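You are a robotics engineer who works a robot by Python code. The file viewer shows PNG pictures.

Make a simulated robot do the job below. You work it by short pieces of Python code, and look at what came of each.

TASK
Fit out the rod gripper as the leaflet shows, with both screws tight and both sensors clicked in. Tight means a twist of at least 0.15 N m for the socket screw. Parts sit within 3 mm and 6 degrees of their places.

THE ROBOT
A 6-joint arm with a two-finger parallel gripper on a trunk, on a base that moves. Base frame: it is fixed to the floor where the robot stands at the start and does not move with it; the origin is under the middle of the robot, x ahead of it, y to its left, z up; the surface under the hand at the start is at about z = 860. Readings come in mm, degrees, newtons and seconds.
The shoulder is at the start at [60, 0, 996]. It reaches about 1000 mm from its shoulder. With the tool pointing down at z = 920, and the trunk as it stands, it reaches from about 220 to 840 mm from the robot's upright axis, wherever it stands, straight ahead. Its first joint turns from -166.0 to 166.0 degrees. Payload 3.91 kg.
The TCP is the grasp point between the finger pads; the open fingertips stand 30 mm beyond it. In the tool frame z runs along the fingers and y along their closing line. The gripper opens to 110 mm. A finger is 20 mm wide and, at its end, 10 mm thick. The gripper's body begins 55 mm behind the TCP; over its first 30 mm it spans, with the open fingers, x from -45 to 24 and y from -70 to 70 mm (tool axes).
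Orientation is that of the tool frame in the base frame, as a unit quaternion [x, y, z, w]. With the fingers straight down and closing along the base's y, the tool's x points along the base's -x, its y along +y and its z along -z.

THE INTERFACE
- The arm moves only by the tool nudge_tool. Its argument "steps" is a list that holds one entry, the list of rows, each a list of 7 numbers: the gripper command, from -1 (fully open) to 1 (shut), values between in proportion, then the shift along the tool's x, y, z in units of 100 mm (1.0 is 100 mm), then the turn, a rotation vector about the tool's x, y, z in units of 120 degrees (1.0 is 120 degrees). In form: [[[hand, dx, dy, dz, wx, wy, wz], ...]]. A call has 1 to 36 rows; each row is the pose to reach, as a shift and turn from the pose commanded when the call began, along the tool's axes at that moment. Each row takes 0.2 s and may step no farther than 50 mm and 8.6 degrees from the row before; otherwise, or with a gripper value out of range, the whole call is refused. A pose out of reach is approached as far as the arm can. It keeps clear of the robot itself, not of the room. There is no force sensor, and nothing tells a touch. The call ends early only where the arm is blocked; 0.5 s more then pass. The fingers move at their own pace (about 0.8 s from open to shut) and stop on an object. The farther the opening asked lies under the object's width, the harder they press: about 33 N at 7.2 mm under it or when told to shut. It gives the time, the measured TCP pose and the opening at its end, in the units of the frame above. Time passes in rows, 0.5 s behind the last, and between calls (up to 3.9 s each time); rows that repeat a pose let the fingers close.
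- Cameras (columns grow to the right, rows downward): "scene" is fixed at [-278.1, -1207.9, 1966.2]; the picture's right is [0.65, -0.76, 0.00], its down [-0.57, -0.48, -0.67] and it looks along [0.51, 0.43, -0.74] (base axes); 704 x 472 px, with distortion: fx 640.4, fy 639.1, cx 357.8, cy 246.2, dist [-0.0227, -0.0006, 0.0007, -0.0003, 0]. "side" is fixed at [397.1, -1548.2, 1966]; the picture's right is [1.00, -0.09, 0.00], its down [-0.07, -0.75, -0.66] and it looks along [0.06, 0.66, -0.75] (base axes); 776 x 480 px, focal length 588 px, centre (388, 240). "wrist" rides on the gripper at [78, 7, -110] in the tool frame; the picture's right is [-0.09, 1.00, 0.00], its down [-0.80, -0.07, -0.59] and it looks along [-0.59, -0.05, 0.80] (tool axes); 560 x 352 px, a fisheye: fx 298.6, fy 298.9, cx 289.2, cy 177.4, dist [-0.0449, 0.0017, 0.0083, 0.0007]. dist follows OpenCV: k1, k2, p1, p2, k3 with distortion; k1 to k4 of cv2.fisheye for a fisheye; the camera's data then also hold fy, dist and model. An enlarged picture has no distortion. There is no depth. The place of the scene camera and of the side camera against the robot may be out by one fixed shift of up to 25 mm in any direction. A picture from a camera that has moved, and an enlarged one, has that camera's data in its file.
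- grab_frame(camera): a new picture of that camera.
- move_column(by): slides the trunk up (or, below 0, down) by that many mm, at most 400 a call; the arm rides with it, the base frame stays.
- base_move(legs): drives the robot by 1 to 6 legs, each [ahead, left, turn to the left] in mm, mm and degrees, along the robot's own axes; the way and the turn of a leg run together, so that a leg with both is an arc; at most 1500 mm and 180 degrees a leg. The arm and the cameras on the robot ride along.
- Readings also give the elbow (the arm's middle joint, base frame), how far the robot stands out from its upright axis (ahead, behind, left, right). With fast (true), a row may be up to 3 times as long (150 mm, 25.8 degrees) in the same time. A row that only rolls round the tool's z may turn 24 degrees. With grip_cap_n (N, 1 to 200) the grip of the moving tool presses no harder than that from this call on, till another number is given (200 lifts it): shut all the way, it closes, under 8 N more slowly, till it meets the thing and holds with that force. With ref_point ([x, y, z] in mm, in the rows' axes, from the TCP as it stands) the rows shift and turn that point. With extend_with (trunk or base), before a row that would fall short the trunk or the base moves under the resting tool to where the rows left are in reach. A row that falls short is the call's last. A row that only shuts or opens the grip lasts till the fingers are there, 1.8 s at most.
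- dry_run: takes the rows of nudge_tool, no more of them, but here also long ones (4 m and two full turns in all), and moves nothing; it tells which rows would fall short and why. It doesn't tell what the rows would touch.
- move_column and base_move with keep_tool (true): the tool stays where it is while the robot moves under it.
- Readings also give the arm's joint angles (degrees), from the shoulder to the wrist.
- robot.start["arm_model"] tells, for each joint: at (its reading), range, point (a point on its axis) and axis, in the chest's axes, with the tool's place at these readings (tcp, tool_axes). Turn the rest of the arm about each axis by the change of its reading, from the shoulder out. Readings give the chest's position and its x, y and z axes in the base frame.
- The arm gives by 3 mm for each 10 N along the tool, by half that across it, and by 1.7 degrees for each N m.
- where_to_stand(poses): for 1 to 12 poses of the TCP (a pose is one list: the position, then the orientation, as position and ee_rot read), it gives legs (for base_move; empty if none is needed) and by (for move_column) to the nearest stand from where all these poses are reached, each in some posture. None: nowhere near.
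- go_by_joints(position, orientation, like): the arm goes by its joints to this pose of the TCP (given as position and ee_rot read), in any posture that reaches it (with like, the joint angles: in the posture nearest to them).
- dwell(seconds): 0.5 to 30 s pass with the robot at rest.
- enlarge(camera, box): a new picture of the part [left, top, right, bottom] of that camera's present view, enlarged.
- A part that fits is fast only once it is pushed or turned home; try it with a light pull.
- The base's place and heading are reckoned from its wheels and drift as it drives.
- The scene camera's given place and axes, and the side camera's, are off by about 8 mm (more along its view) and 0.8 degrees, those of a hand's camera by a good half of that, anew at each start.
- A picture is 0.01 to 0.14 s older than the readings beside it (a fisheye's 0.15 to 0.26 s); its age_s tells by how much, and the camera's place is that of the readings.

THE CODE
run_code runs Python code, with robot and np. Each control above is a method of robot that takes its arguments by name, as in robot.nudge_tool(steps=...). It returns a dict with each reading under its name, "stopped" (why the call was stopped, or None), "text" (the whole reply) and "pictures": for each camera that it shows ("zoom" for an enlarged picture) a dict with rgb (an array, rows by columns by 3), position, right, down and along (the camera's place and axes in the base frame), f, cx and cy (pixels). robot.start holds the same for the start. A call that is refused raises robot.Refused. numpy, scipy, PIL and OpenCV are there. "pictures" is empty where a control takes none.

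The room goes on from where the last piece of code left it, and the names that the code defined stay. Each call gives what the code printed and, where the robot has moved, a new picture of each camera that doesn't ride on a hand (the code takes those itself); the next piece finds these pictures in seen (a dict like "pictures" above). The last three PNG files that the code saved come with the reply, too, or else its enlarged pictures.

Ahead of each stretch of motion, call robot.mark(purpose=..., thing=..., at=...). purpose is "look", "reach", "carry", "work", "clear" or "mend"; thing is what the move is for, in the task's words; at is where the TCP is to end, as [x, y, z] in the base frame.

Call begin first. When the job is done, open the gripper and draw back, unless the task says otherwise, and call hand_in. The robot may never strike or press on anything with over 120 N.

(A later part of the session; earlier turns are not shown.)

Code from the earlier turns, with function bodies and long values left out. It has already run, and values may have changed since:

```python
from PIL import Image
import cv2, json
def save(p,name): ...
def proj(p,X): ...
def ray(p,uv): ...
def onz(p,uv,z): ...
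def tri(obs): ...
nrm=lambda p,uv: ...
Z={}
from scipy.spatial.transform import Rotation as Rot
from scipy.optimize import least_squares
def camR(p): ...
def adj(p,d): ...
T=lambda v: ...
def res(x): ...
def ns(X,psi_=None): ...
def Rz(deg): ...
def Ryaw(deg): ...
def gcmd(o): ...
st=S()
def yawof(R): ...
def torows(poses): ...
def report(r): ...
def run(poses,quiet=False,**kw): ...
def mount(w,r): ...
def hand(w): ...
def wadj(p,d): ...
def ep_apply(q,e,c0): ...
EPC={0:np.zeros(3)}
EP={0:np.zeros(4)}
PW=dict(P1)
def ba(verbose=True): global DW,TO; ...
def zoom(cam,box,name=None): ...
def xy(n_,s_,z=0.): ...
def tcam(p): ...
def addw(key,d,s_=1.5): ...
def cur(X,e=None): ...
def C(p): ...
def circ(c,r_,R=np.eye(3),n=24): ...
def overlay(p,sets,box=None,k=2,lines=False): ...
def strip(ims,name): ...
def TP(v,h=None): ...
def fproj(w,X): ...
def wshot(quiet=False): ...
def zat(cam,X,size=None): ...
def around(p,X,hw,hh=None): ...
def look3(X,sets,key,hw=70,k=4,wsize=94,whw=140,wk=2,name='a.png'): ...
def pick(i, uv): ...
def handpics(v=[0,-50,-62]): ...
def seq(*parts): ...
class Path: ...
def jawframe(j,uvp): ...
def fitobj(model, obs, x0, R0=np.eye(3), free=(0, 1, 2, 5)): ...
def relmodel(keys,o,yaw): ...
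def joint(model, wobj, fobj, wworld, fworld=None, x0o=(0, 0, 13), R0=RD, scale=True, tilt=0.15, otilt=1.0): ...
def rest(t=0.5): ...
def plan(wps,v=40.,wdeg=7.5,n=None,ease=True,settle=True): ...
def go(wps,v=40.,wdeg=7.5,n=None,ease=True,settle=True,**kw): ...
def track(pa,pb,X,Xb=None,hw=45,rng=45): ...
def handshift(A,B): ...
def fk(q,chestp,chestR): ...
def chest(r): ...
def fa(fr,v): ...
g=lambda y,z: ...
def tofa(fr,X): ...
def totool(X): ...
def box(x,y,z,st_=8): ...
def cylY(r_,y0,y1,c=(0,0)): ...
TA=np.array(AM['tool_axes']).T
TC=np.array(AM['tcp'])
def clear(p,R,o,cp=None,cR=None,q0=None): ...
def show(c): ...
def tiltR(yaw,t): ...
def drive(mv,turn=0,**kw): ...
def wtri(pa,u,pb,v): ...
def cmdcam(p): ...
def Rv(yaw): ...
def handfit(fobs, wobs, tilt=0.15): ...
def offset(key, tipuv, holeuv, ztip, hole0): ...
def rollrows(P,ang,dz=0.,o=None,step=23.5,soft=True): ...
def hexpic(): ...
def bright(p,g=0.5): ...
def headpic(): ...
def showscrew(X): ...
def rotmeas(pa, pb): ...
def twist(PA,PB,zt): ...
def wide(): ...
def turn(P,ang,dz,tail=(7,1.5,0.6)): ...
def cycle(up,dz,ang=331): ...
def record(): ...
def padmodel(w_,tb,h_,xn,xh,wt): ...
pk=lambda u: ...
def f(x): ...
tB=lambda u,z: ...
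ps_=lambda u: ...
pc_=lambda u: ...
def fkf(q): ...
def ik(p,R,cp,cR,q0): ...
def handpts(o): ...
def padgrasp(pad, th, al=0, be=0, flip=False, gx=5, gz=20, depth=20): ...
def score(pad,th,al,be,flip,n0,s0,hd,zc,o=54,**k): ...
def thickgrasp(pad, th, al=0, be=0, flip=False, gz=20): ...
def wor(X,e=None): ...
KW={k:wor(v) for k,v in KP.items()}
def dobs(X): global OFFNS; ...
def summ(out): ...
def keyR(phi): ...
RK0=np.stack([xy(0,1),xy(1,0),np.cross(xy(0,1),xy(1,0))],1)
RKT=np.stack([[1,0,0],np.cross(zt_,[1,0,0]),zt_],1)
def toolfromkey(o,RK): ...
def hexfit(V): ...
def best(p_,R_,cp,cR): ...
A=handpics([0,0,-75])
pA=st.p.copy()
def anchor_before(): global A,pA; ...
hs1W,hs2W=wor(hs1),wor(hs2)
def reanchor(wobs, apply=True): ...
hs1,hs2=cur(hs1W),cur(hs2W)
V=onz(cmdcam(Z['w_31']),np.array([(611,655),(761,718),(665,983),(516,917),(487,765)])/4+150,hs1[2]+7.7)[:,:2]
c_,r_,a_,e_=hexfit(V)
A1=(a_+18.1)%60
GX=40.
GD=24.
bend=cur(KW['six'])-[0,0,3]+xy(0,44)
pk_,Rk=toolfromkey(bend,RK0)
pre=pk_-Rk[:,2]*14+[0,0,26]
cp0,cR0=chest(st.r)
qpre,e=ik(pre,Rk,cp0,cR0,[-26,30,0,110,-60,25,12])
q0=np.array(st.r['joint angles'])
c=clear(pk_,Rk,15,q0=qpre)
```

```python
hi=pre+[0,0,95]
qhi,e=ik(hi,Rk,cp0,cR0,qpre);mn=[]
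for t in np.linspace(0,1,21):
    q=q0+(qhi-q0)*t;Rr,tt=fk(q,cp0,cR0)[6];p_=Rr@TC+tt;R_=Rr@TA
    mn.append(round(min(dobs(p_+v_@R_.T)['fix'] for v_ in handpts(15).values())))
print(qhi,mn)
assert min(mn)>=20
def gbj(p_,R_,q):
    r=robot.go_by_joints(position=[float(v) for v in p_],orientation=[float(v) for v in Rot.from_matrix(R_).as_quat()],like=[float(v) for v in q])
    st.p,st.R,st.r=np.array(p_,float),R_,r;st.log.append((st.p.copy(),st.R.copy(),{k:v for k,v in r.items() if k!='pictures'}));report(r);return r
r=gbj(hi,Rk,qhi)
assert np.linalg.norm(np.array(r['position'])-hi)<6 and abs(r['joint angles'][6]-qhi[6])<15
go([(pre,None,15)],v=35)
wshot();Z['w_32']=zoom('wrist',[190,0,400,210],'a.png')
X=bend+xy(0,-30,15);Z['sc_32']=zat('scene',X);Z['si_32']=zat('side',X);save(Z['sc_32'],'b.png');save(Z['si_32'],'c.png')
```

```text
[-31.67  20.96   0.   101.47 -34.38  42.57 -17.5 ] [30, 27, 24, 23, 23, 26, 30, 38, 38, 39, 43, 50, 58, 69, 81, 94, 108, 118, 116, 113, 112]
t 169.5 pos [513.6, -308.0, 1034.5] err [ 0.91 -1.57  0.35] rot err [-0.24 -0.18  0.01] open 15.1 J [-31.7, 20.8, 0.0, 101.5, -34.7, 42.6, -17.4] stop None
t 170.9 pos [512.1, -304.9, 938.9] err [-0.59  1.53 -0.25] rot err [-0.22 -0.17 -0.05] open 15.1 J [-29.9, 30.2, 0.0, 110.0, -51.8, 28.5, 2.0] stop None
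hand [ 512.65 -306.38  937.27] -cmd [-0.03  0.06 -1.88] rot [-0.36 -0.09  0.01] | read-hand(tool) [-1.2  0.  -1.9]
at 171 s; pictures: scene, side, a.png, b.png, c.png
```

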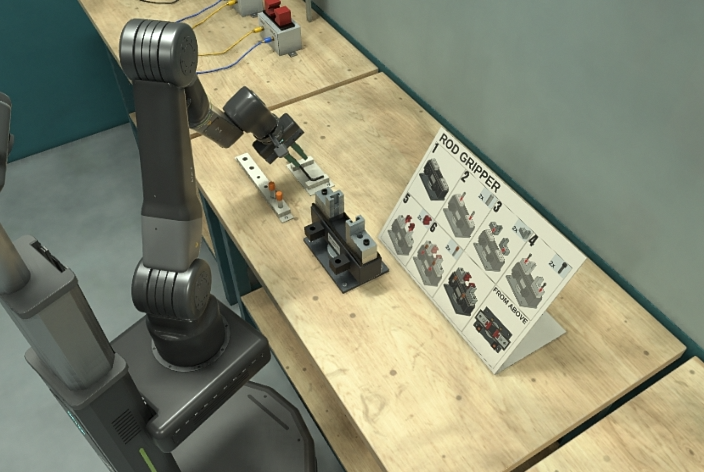

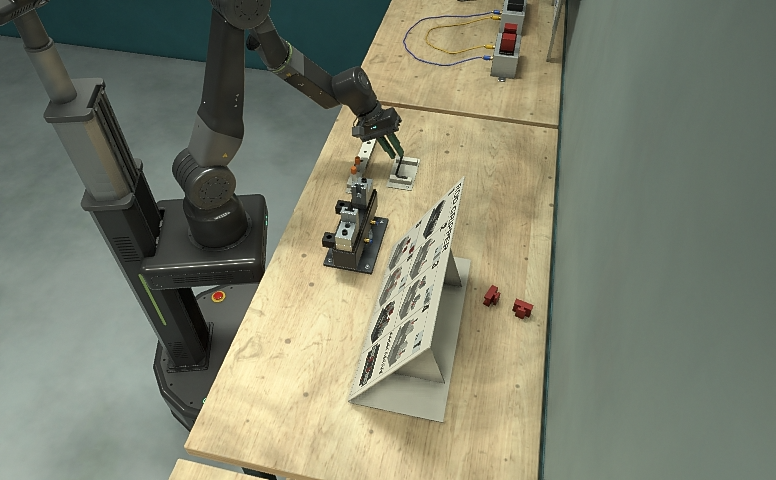

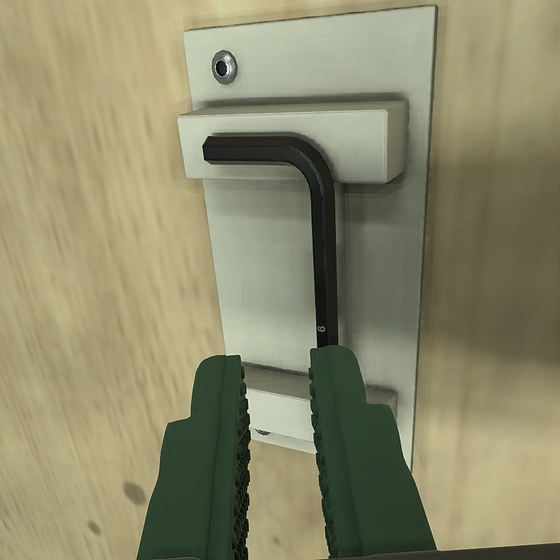

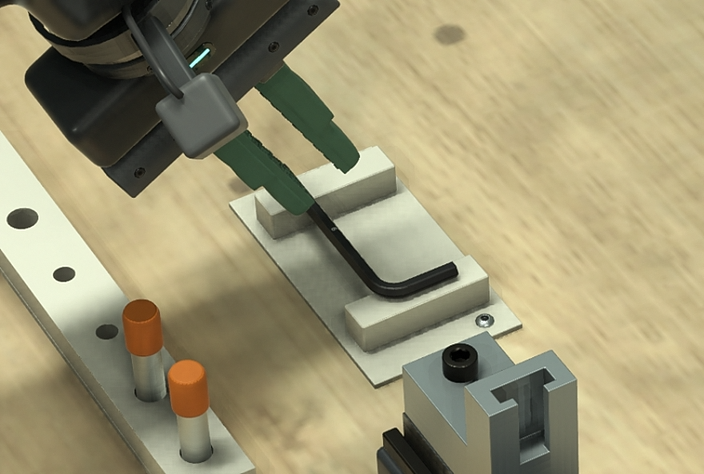

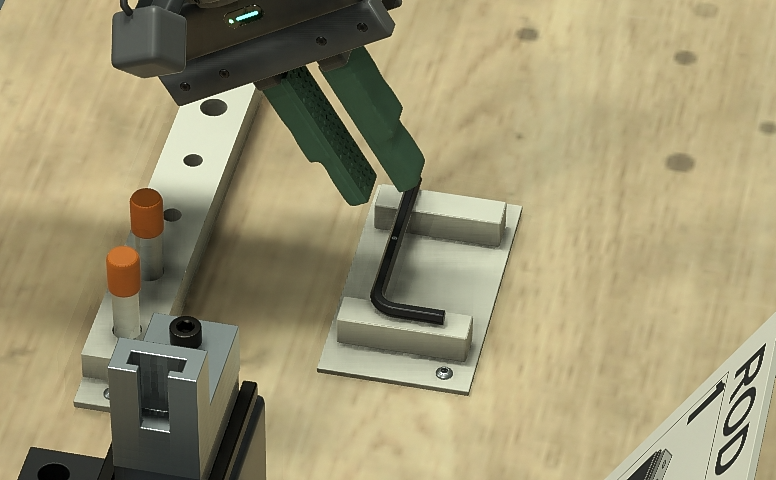

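```python
g_=7.55+0.7
ph,Rh=handfit([(Z['si_32'],[((10,-g_,30),(402,192)),((10,g_,30),(366,203)),((-10,g_,30),(377,177))]),(Z['sc_32'],[((10,-g_,30),(347,173))])],
 [(Z['w_32'],[(cur(KW['six']),(321.5,328.5)),(cur(PW['keyscrew']),(222,67)),(cur(PW['kp1']),(437,5)),(cur(PW['kp2']),(184,31)),(cur(KW['blkB']),(386,110))])])
RS=[]
for u,v in[((140,174),(185,86)),(None,(224,73)),((274,47),(321,41)),((308,10),(363,27))]:
    if u is None:continue
    X,e=tri([(C(Z['sc_32']),u),(C(Z['si_32']),v)]);print('rail screw',Rh.T@(X-ph),e)
q=tcam(Z['w_32']);q['position']=ph+Rh@q['position']
for k in('right','down','along'):q[k]=Rh@q[k]
zk=cur(KW['six'])[2]
print('key axis from wrist',ns(onz(q,np.array([(326,340),(322.5,200),(206,149),(285,148)],float),zk-3)),'six',ns(onz(q,(321.5,328.5),zk)),ns(cur(KW['six'])),'bend',ns(bend))
```

```text
hand-cmd [ 2.27  5.22  0.97 -0.04 -0.04  0.1 ] res [-2.4  0.7  2.8 -0.8  1.2 -2.8 -0.1  0.9 -0.   2.5  0.1  1.3 -0.4 -0.3 -0.3 -1.1 -0.3 -0.3]
rail screw [ 22.62  47.26 -64.29] [array([-0.3, -1.1]), array([-0.1,  1.2])]
rail screw [ 22.57 -24.69 -64.3 ] [array([-0.,  0.]), array([0.1, 0.1])]
rail screw [ 18.56 -43.96 -62.08] [array([0.1, 0.5]), array([ 0.2, -0.3])]
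key axis from wrist [[601.67 124.38 880.24]
 [601.46 161.97 880.24]
 [635.01 173.32 880.24]
 [611.28 173.67 880.24]] six [601.46 129.12 883.24] [601.52 127.99 883.24] bend [601.52 171.99 880.24]
at 171 s; pictures: none, as the robot has not moved
```

```python
off=ph-st.p;bend=xy(601.55,173.5,cur(KW['six'])[2]-3);SL=33.5
pk_,Rk=toolfromkey(bend,RK0);Rk2=Rk@Rh.T@st.R;tgt=pk_-off
robot.mark(purpose='reach',thing='hex key',at=list(map(float,tgt)))
Path().to([(tgt-Rk[:,2]*13+[0,0,2],Rk2),(tgt,None,15)],v=12).run()
wshot();Z['w_33']=zoom('wrist',[190,0,400,210],'a.png')
X=bend+xy(-20,-30,15);Z['sc_33']=zat('scene',X);Z['si_33']=zat('side',X);save(Z['sc_33'],'b.png');save(Z['si_33'],'c.png')
```

```text
t 172.5 pos [517.3, -314.7, 900.3] err [0.67 0.57 0.24] rot err [0.02 0.08 0.06] open 15.1 J [-26.5, 35.0, 0.0, 112.3, -63.9, 22.8, 12.6] stop None
hand [ 519.42 -315.01  900.27] -cmd [2.79 0.26 0.21] rot [-0.17 -0.04  0.17] | read-hand(tool) [ 0.4  1.8 -1.1]
at 173 s; pictures: scene, side, a.png, b.png, c.png
```

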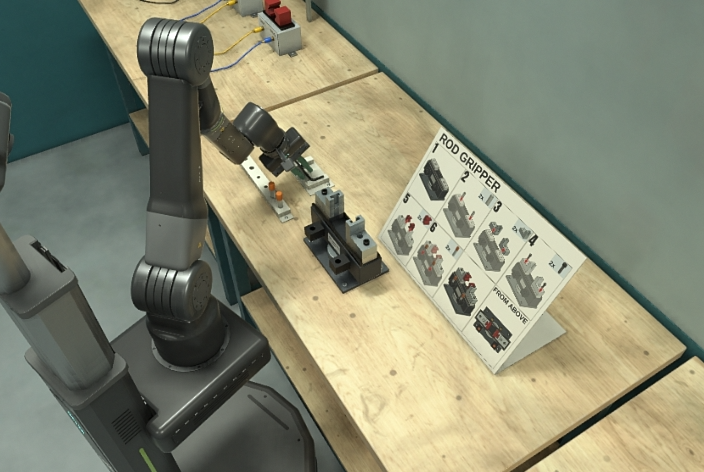

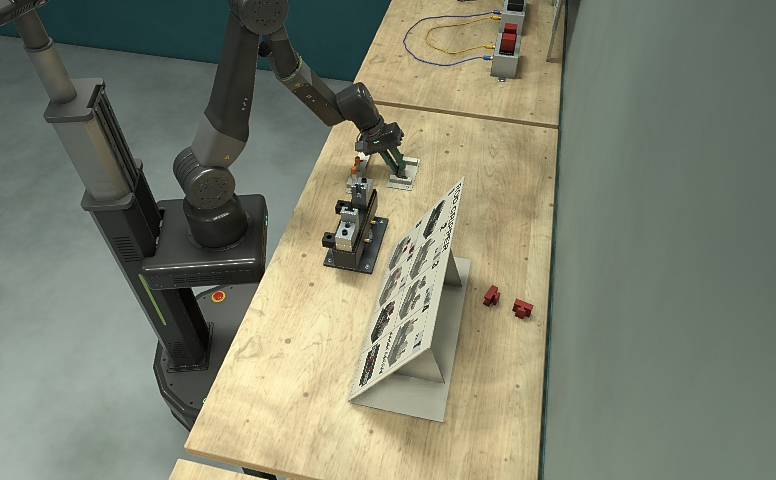

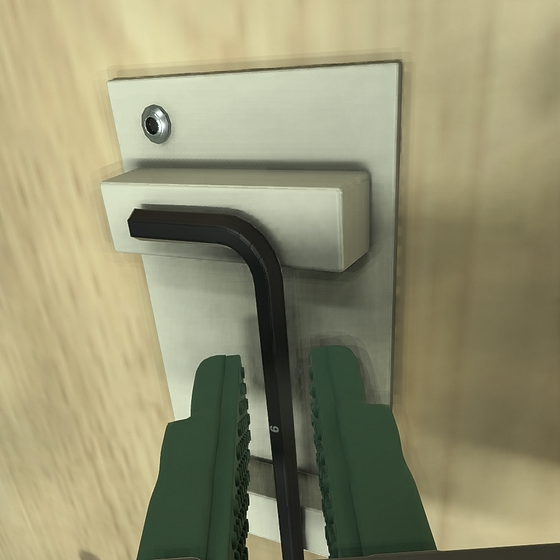

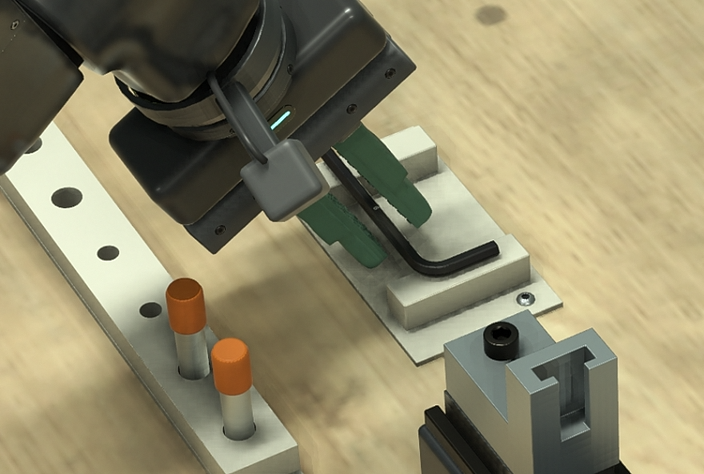

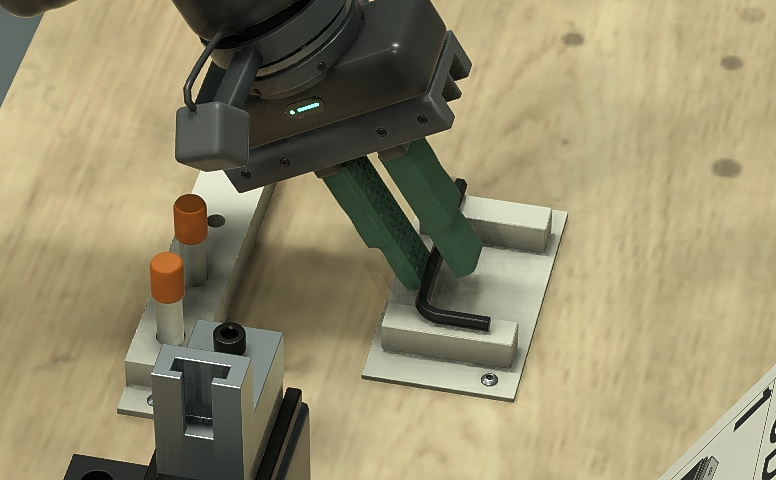

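```python
Path().row(o=0).run();cKey=(st.p.copy(),st.R.copy())
wshot();Z['w_34']=zoom('wrist',[190,0,400,210])
assert 3<st.r['opening']<7.5
KEYPTS=np.array([[-x,0,0] for x in np.linspace(0,92,12)]+[[0,y,0] for y in np.linspace(0,SL,5)])
KT=(KEYPTS-(np.array([-GX,0,0])-RKT@[0,0,GD]))@RKT
def checkpath(ps,extra=None,q0=None,verbose=True):
    q0=st.r['joint angles'] if q0 is None else q0;res_=[]
    for p_,R_,o_ in ps:
        q,e,out=clear(p_,R_,max(o_,6),q0=q0)
        if extra is not None:out['held']=dobs(p_+extra@R_.T)
        k=min(out,key=lambda k:min(out[k]['fix'],out[k]['leaf'],out[k]['wall']));v=out[k]
        if verbose:print(ns(p_).round(0),np.delete(q,2).round(0),'e',round(e,1),'dq',round(np.abs(q-q0).max()),k,v['what'],round(v['fix']),round(v['leaf']),round(v['wall']))
        q0=q;res_.append((min(v['fix'],v['leaf'],v['wall']),e))
    return np.array(res_)
phiL=90+A1
pL,RL=toolfromkey(hs1+[0,0,8+9+SL],keyR(phiL));pL=pL-[1,2,0]
from scipy.spatial.transform import Slerp
sl=Slerp([0,1],Rot.from_matrix([st.R,RL]));Rs_=lambda t:sl(t).as_matrix()
a=st.p.copy()
ps=plan([(a+xy(3,0,25),),(a+xy(0,8,85),Rs_(0.15)),(xy(555,205,1060),Rs_(0.6)),(pL+xy(3,-14,20),Rs_(0.95)),(pL,RL)],v=35,wdeg=8)
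c=checkpath(ps,KT)
```

```text
t 173.3 pos [517.4, -314.8, 900.4] err [0.77 0.47 0.34] rot err [-0.27  0.04  0.16] open 5.4 J [-26.5, 35.0, 0.0, 112.3, -63.9, 22.8, 12.6] stop None
hand [ 519.52 -315.12  900.3 ] -cmd [2.89 0.15 0.25] rot [-0.25 -0.05  0.18] | read-hand(tool) [ 0.4  1.8 -1.1]
[591. 139. 916.] [-27.  33. 111. -57.  25.   6.] e 0.0 dq 6 body sen 13 254 421
[592. 140. 942.] [-28.  30. 107. -42.  31. -13.] e 0.0 dq 19 fing blk2 36 256 421
[590. 144. 970.] [-29.  28. 101. -29.  41. -31.] e 0.0 dq 19 fing blk2 62 256 424
[588. 148. 989.] [-28.  27.  96. -23.  50. -44.] e 0.0 dq 12 held blk1 81 225 402
[ 586.  154. 1005.] [-28.  27.  93. -20.  58. -53.] e 0.0 dq 10 fing sen 90 253 431
[ 581.  161. 1019.] [-28.  27.  90. -19.  65. -61.] e 0.0 dq 8 fing sen 94 251 435
[ 576.  169. 1032.] [-28.  27.  87. -18.  72. -69.] e 0.0 dq 7 held sen 92 221 412
[ 571.  178. 1043.] [-28.  27.  86. -18.  78. -75.] e 0.0 dq 7 held sen 91 219 417
[ 565.  187. 1051.] [-28.  28.  84. -19.  84. -82.] e 0.0 dq 6 held sen 94 216 423
[ 559.  198. 1057.] [-28.  28.  84. -20.  88. -88.] e 0.0 dq 6 fing jawL 97 240 459
[ 553.  209. 1061.] [-28.  28.  85. -22.  92. -94.] e 0.0 dq 6 fing jawL 91 236 466
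[ 546.  223. 1064.] [-29.  29.  86. -24.  95. -99.] e 0.0 dq 6 held jawL 80 203 444
[ 538.  238. 1066.] [ -29.   28.   88.  -26.   97. -105.] e 0.0 dq 6 held jawL 66 196 453
[ 531.  256. 1068.] [ -29.   28.   91.  -29.   98. -110.] e 0.0 dq 5 held jawL 53 191 462
[ 524.  274. 1069.] [ -29.   28.   94.  -32.   99. -115.] e 0.0 dq 5 held jawL 43 185 471
[ 518.  291. 1070.] [ -29.   27.   98.  -36.  100. -121.] e 0.0 dq 5 held jawL 38 181 478
[ 515.  302. 1057.] [ -29.   28.  101.  -38.   98. -122.] e 0.0 dq 3 held jawL 25 172 482
[ 515.  306. 1050.] [ -29.   29.  102.  -38.   97. -123.] e 0.0 dq 1 held jawL 18 168 483
[ 515.  306. 1050.] [ -29.   29.  102.  -38.   97. -123.] e 0.0 dq 0 held jawL 17 168 483
at 173 s; pictures: scene, side, 377_zoom.png
```

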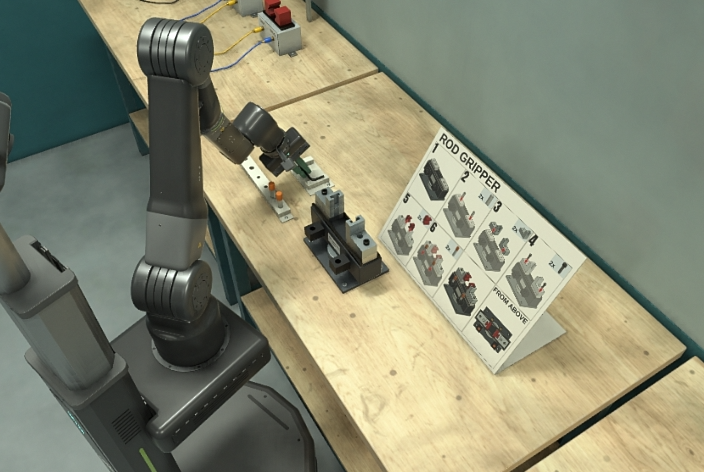

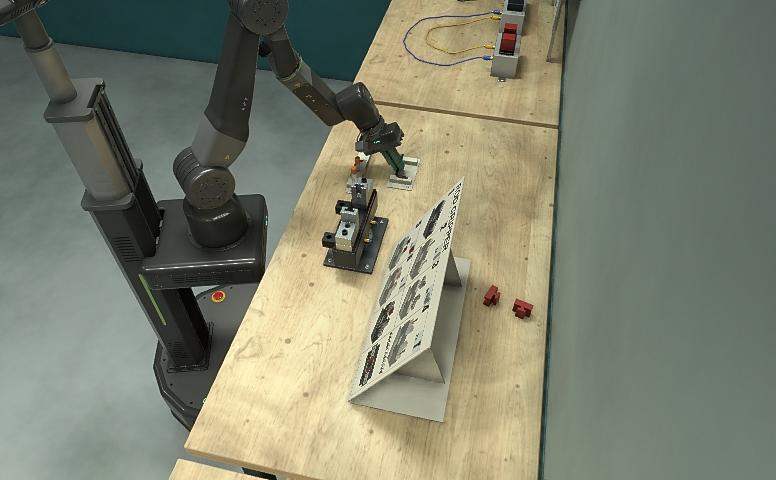

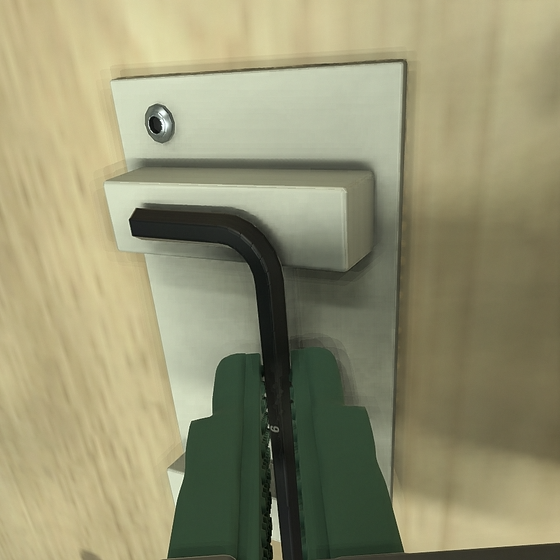

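```python
robot.mark(purpose='carry',thing='hex key to the left screw',at=list(map(float,pL+[0,0,-13])))
run(ps)
wshot()
def keylook(h_,key):
    X=h_+[0,0,16]
    Z['w_'+key]=zoom('wrist',[150,5,250,105]);Z['sc_'+key]=zat('scene',X+xy(-25,0,10));Z['si_'+key]=zat('side',X+xy(-25,0,10))
    ps_=[Z[t+'_'+key] for t in('w','sc','si')];st.ps=ps_
    st.bx=[[0,0,560,560],around(ps_[1],X,55,70),around(ps_[2],X,55,70)];st.ks=[1,6,6]
    strip([cv2.resize(bright(p,0.55)[b[1]:b[3],b[0]:b[2]],None,fx=k,fy=k,interpolation=cv2.INTER_CUBIC) for p,b,k in zip(ps_,st.bx,st.ks)],'a.png')
keylook(hs1,'35');Z['w_35b']=zoom('wrist',[150,0,360,210],'b.png');save(Z['si_35'],'c.png')
```

```text
t 177.3 pos [394.9, -451.8, 1050.0] err [ 0.83 -0.79  0.5 ] rot err [ 0.03 -0.03 -0.02] open 5.4 J [-28.6, 28.7, 0.0, 102.5, -38.4, 97.3, -122.6] stop None
hand [ 392.69 -452.71 1050.46] -cmd [-1.38 -1.7   0.96] rot [-0.03  0.08  0.1 ] | read-hand(tool) [ 1.9 -1.1 -1. ]
at 177 s; pictures: scene, side, a.png, b.png, c.png
```

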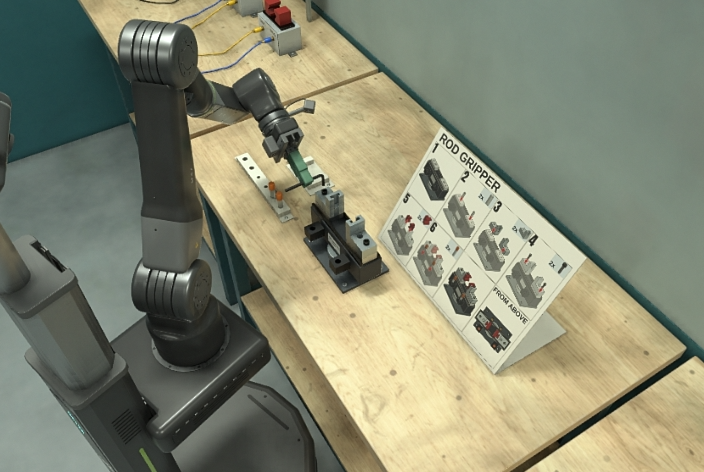

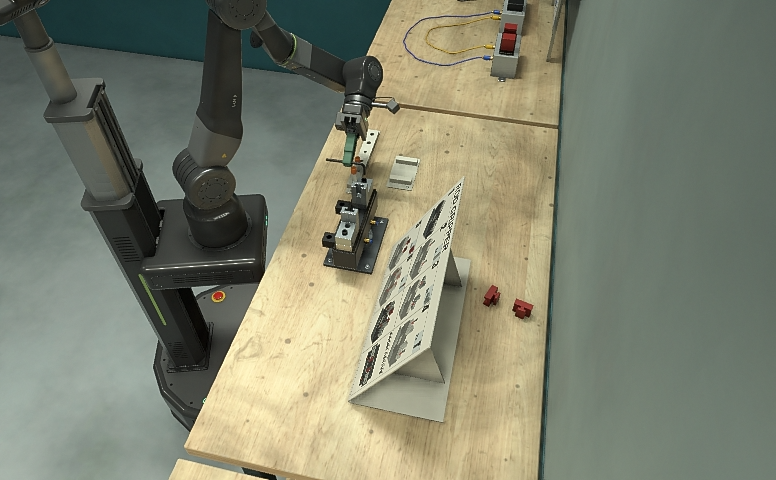

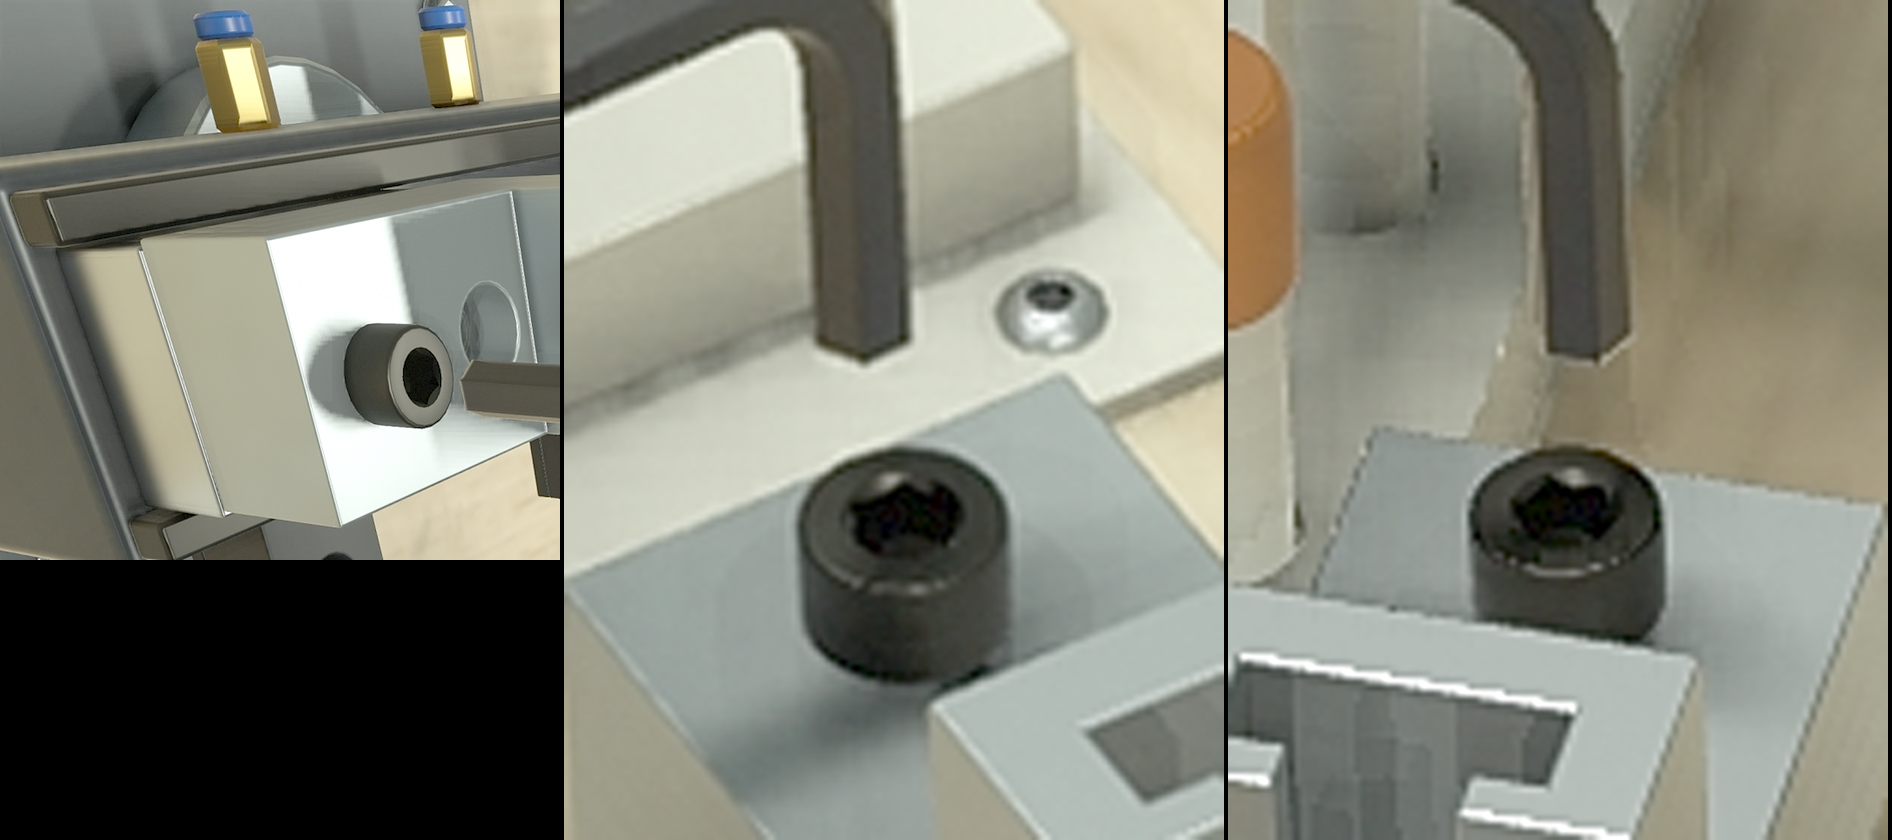

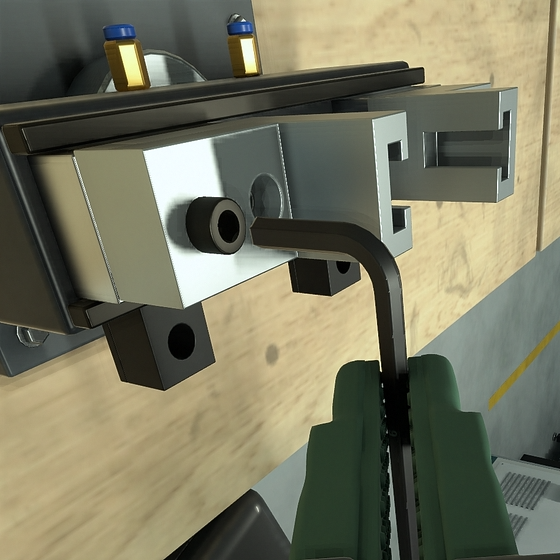

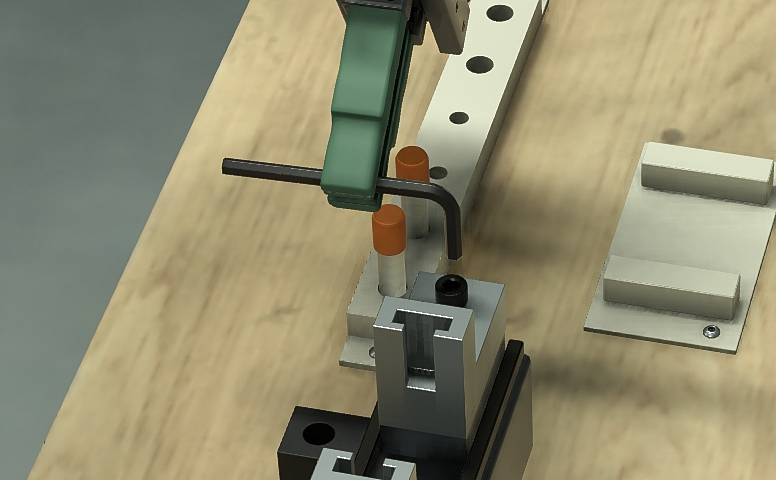

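```python
def keyoff(key,tipuv,sockuv,h_):
    ps_=[Z[t+'_'+key] for t in('w','sc','si')];s0=h_+[0,0,8]
    qw=cmdcam(ps_[0]);tipn=st.p+st.h[1]@KT[-1]
    # wrist camera shifted so that the socket falls on its pixel
    d0=ray(qw,pick(0,sockuv[0]));qw['position']=s0-d0*((s0-qw['position'])@d0)
    qs=[qw,C(ps_[1]),C(ps_[2])]
    def f(d):return np.concatenate([(proj(q,s0+d)-proj(q,s0)-(pick(i,tipuv[i])-pick(i,sockuv[i])))/(1.5 if i==0 else 0.5) for i,q in enumerate(qs) if tipuv[i] is not None])
    s=least_squares(f,[0,0,8.]);print('tip - socket (n,s,z)',ns(s.x).round(2),'res',f(s.x).round(1));return s.x,qs
d,qs=keyoff('35',[(469.5,387),(864,324),(1582,324)],[(421,376),(903,520),(1566,511)],hs1)
def legdir(qs,lines):
    N_=[np.cross(ray(q,pick(i,a)),ray(q,pick(i,b))) for i,(q,l) in enumerate(zip(qs,lines)) if l is not None for a,b in[l]]
    N_=np.array([n_/np.linalg.norm(n_) for n_ in N_]);v=np.linalg.svd(N_)[2][-1];v*=np.sign(v[2]);print('leg up dir deg (n,s)',(ns(v)[:2]*57.3).round(1),'res',(N_@v*57.3).round(1));return v
v=legdir(qs,[((475,387),(558,391.5)),((865,330),(853,100)),((1583,320),(1572,110))])
zl=hs1[2]+8+d[2]+SL;e_=onz(C(Z['si_35']),np.array([(224,166),(420,188)],float),zl);print('long leg heading from n',(np.degrees(np.arctan2(*(e_[0]-e_[1])[[1,0]]))+18.1)%360,'socket',180+A1)
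```

```text
tip - socket (n,s,z) [ 0.4  -4.97 12.34] res [ 0.4  0.2 -0.7 -0.3  0.7  0.8]
leg up dir deg (n,s) [-0.   0.5] res [0.6 0.4 0.2]
long leg heading from n 183.28542078708222 socket 182.2072666232447
at 177 s; pictures: none, as the robot has not moved
```

```python
def about(c,dR,p=None,R=None):
    p=st.p if p is None else p;R=st.R if R is None else R;return c+dR@(p-c),dR@R
tipc=lambda:st.p+st.R@KT[-1]
p1,R1=about(tipc(),Rz(-0.7))
go([(p1-np.r_[d[:2],0]*0.9+[0,0,-5],R1),(p1-np.r_[d[:2],d[2]-2.0],R1)],n=5)
wshot();keylook(hs1,'36')
```

```text
t 178.4 pos [391.9, -454.8, 1039.3] err [-0.63  0.41  0.13] rot err [-0.18 -0.03  0.16] open 5.4 J [-28.2, 29.5, 0.0, 103.5, -38.2, 95.9, -121.5] stop None
hand [ 390.06 -456.5  1039.73] -cmd [-2.47 -1.29  0.57] rot [0.1  0.03 0.31] | read-hand(tool) [ 1.3 -1.4 -1.6]
at 178 s; pictures: scene, side, a.png
```

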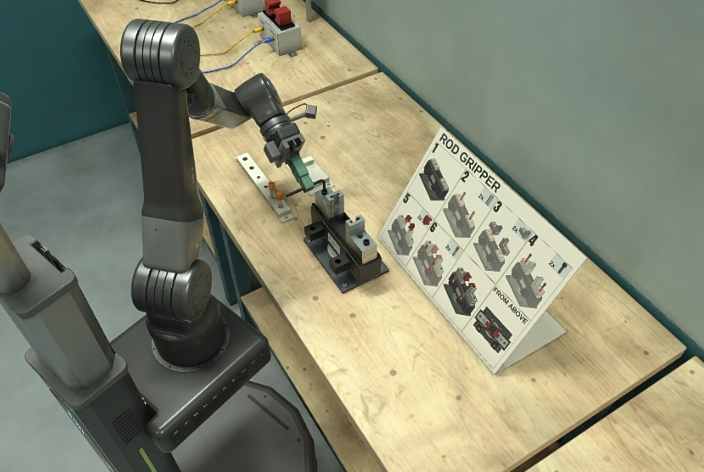

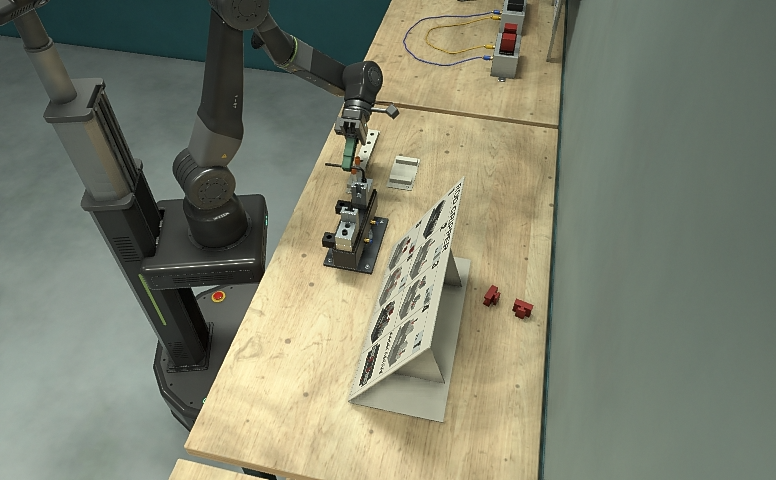

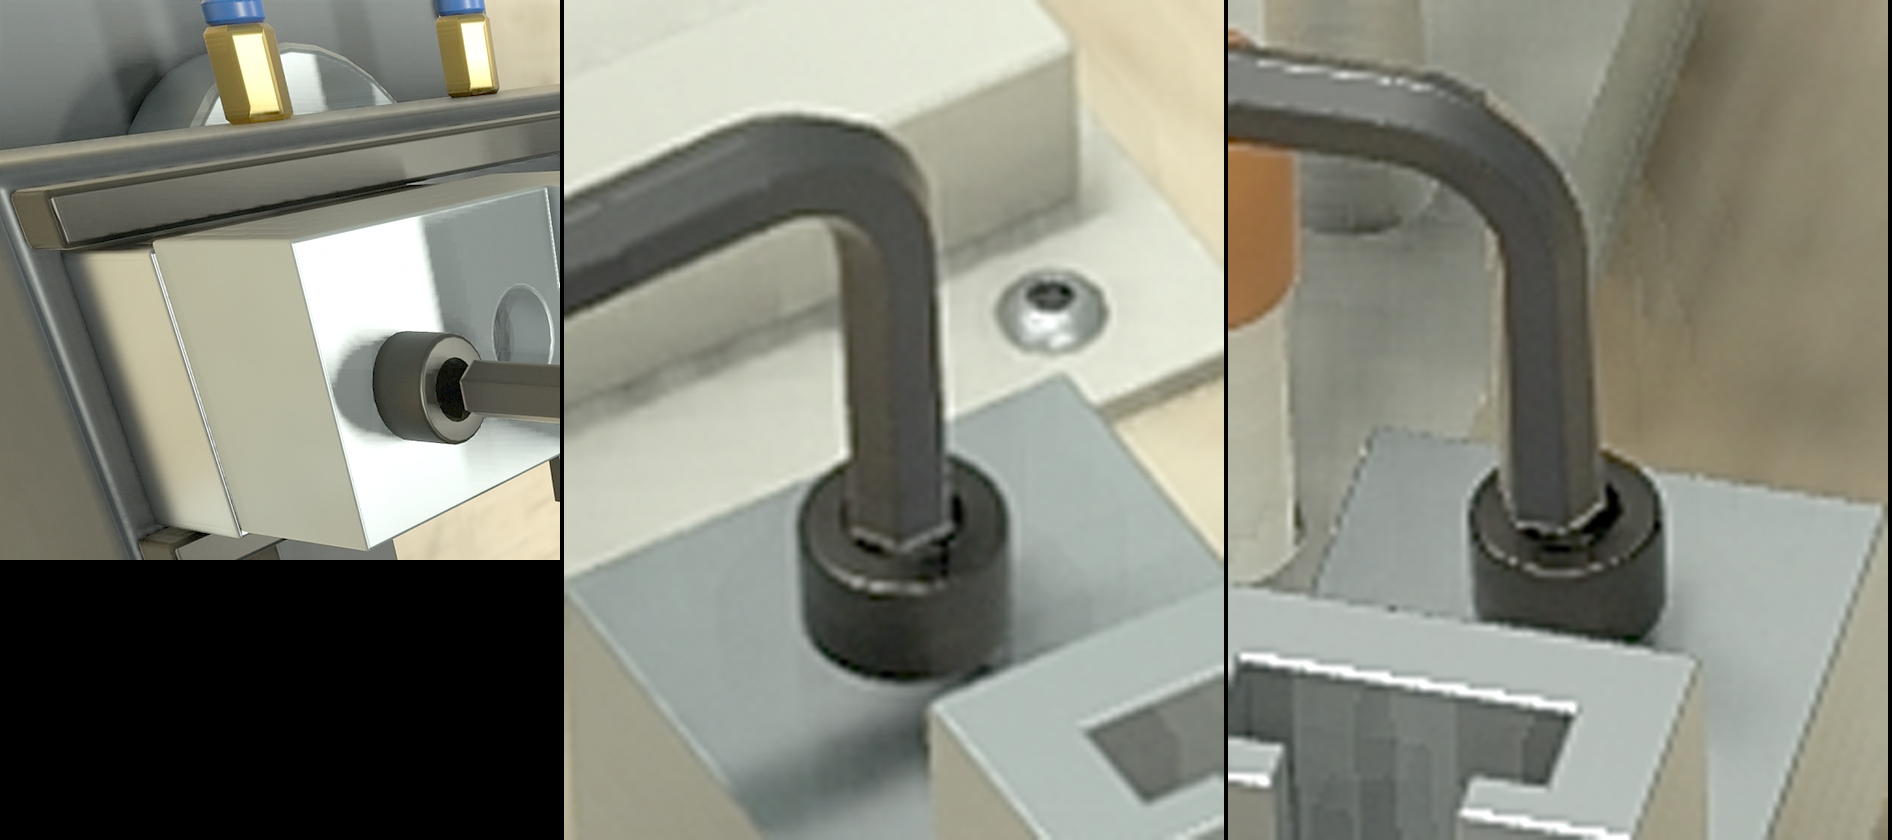

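```python
d,qs=keyoff('36',[(469.5,387),(899,512),(1553,495)],[(456,388.5),(903,520),(1566,511)],hs1)
assert np.linalg.norm(d[:2])<1.5
def keypics():
    X=st.p+st.R@KT[9];return X,zat('scene',X),zat('side',X)
A=keypics()
robot.mark(purpose='work',thing='hex key into the left screw',at=list(map(float,st.p+[0,0,-6])))
p0=st.p-np.r_[d[:2],0]
run([(p0+[0,0,-dz],st.R,0) for dz in(0.2,d[2]+0.3,d[2]+1.8,d[2]+3.3,d[2]+4.0,d[2]+4.05)])
B=keypics();handshift(A,B)
wshot();keylook(hs1,'37')
```

```text
tip - socket (n,s,z) [-0.35  0.63  1.59] res [ 0.3  2.6  1.1 -0.8  1.6  1.3]
t 179.7 pos [393.6, -454.6, 1032.3] err [ 0.54  0.12 -1.23] rot err [ 0.06 -0.13  0.06] open 5.4 J [-28.1, 30.2, 0.0, 103.6, -38.2, 95.3, -121.0] stop None
cmd [ 0.35 -0.63 -5.64] seen [ 1.91 -0.63 -5.49] z only [-4.83 -5.98] q [0.99, 0.99]
hand [ 392.41 -456.29 1033.31] -cmd [-0.65 -1.57 -0.22] rot [0.07 0.06 0.29] | read-hand(tool) [ 0.7 -1.9 -1.2]
at 180 s; pictures: scene, side, a.png
```

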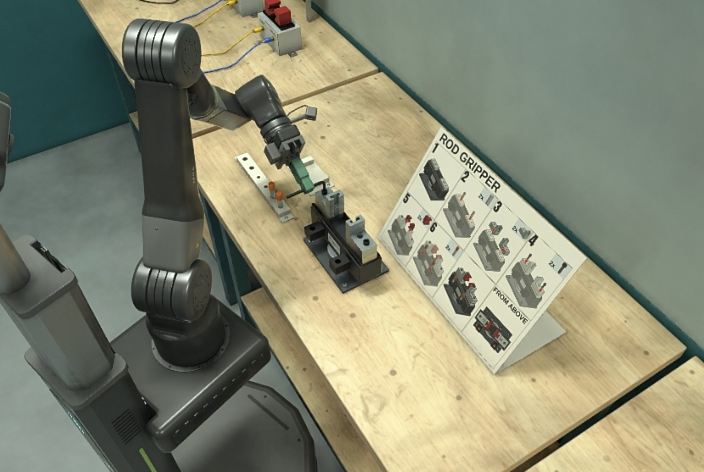

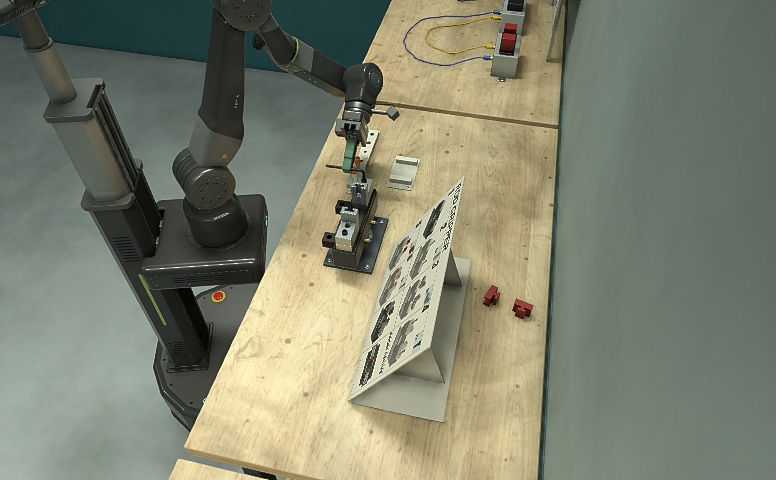

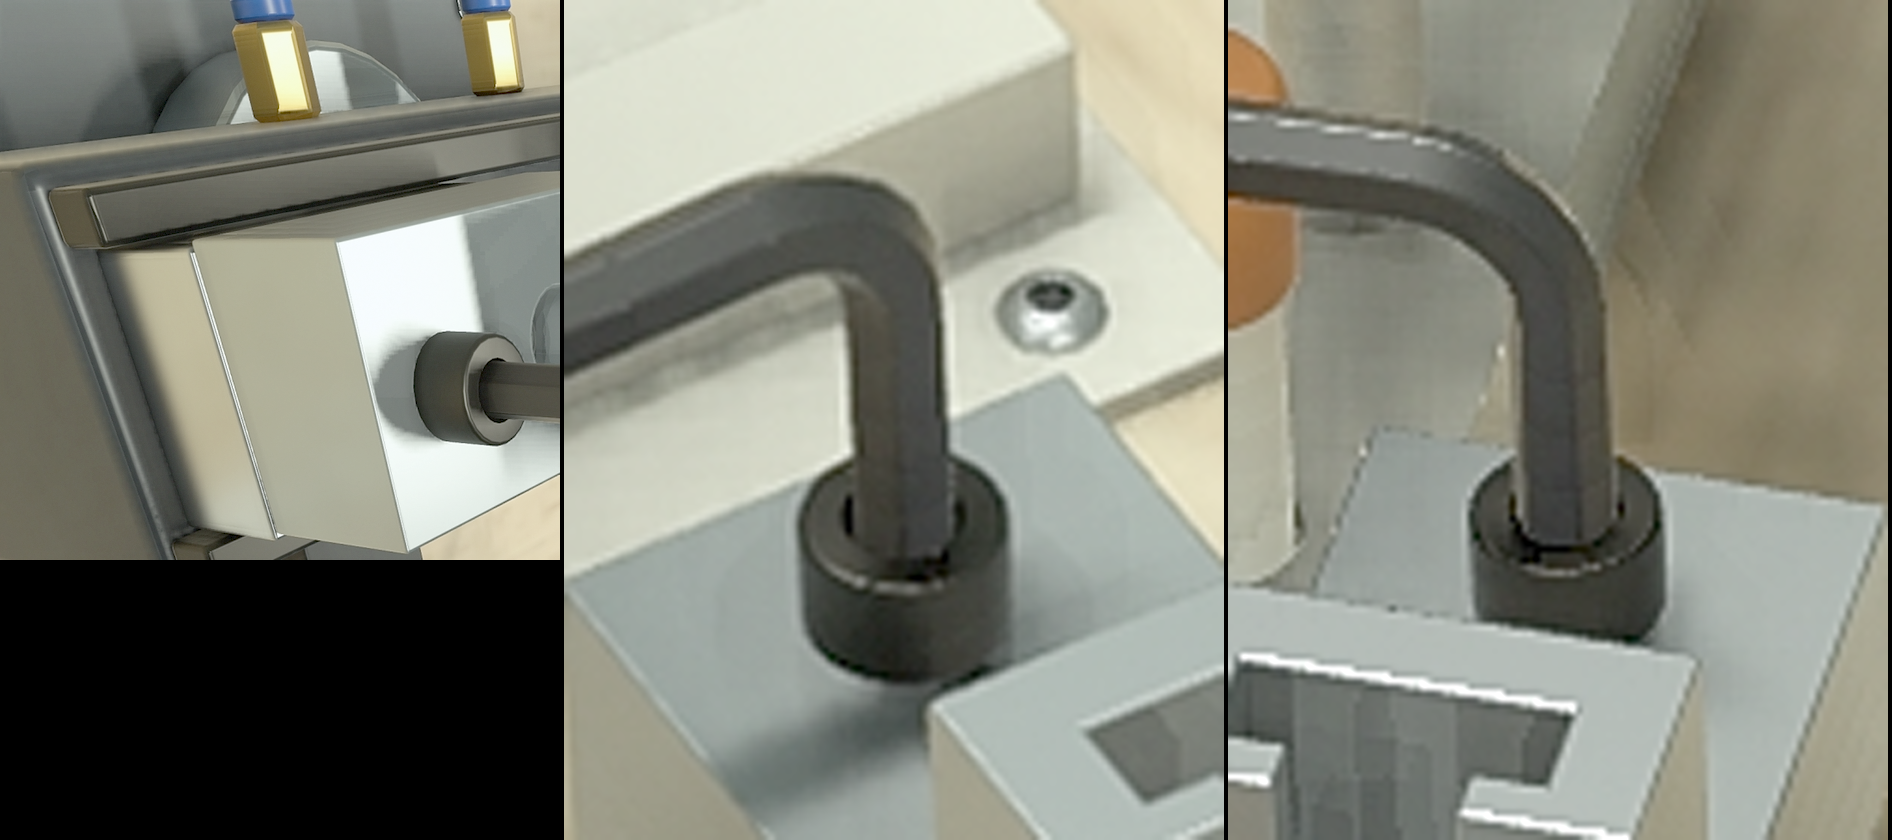

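```python
def tpics():
    X=st.p+st.R@KT[6];return dict(p=st.p.copy(),R=st.R.copy(),sc=zat('scene',X),si=zat('side',X),w=zoom('wrist',[150,0,360,210]),h=st.h,read=np.array(st.r['position']))
def follow(T0,T1,c):
    out=[]
    for nm,v_,hw in(('key end',KT[11],13),('finger',np.array([0,14.,8]),24)):
        X0=T0['p']+T0['R']@v_+ko;X1=T1['p']+T1['R']@v_+ko;ob=[];qq=[]
        for k in('sc','si'):
            u,mx=track(T0[k],T1[k],X0,X1,hw=hw,rng=22);ob.append((C(T1[k]),u));qq.append(round(mx,2))
        Y=least_squares(lambda y:np.r_[np.concatenate([proj(q,y)-u for q,u in ob]),(y[2]-X1[2])*3],X1).x
        ang=lambda X:np.degrees(np.arctan2(*(X-c)[[1,0]]))
        w=lambda a:(a+180)%360-180
        print(nm,'cmd turn',round(w(ang(X1)-ang(X0)),1),'seen',round(w(ang(Y)-ang(X0)),1),'lag mm',ns(X1-Y).round(1),qq)
    print('hand yaw by readings',np.degrees(Rot.from_matrix(T1['h'][1]@T0['h'][1].T).as_rotvec()).round(2))
def twistkey(deg,dz=0.):
    n=max(2,int(np.ceil(deg/3.5)));us=list(np.linspace(0,1,n+1)[1:]*0.985)+[1.0]
    return run([(about(ck,Rz(-deg*u))[0]+[0,0,-dz*u],Rz(-deg*u)@st.R,0) for u in us])
ck=tipc();ko=hs1+[0,0,4]-ck;print(ko)
T0=tpics();TT=[T0]
robot.mark(purpose='work',thing='left screw, with the hex key',at=list(map(float,about(ck,Rz(-15))[0])))
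twistkey(10,0.4);wshot();TT.append(tpics());follow(TT[-2],TT[-1],hs1)
strip([bright(TT[0]['w'],0.7),bright(TT[-1]['w'],0.7)],'a.png');strip([bright(TT[0]['si'],0.8),bright(TT[-1]['si'],0.8)],'b.png')
```

```text
[2.39 6.11 2.98]
t 180.8 pos [399.4, -450.2, 1033.5] err [ 0.41 -0.63  0.37] rot err [0.09 0.49 0.4 ] open 5.4 J [-25.9, 33.2, 0.0, 97.7, -32.7, 101.2, -118.5] stop None
hand [ 396.1  -450.93 1033.28] -cmd [-2.9  -1.36  0.15] rot [0.02 0.51 0.55] | read-hand(tool) [ 2.6 -0.8 -2. ]
key end cmd turn -10.0 seen -8.7 lag mm [ 0.3 -2.  -0.2] [0.9, 0.95]
finger cmd turn -10.0 seen -10.5 lag mm [-1.4 -0.1 -0.1] [0.85, 0.8]
hand yaw by readings [-0.1   0.46 -9.75]
at 181 s; pictures: scene, side, a.png, b.png
```

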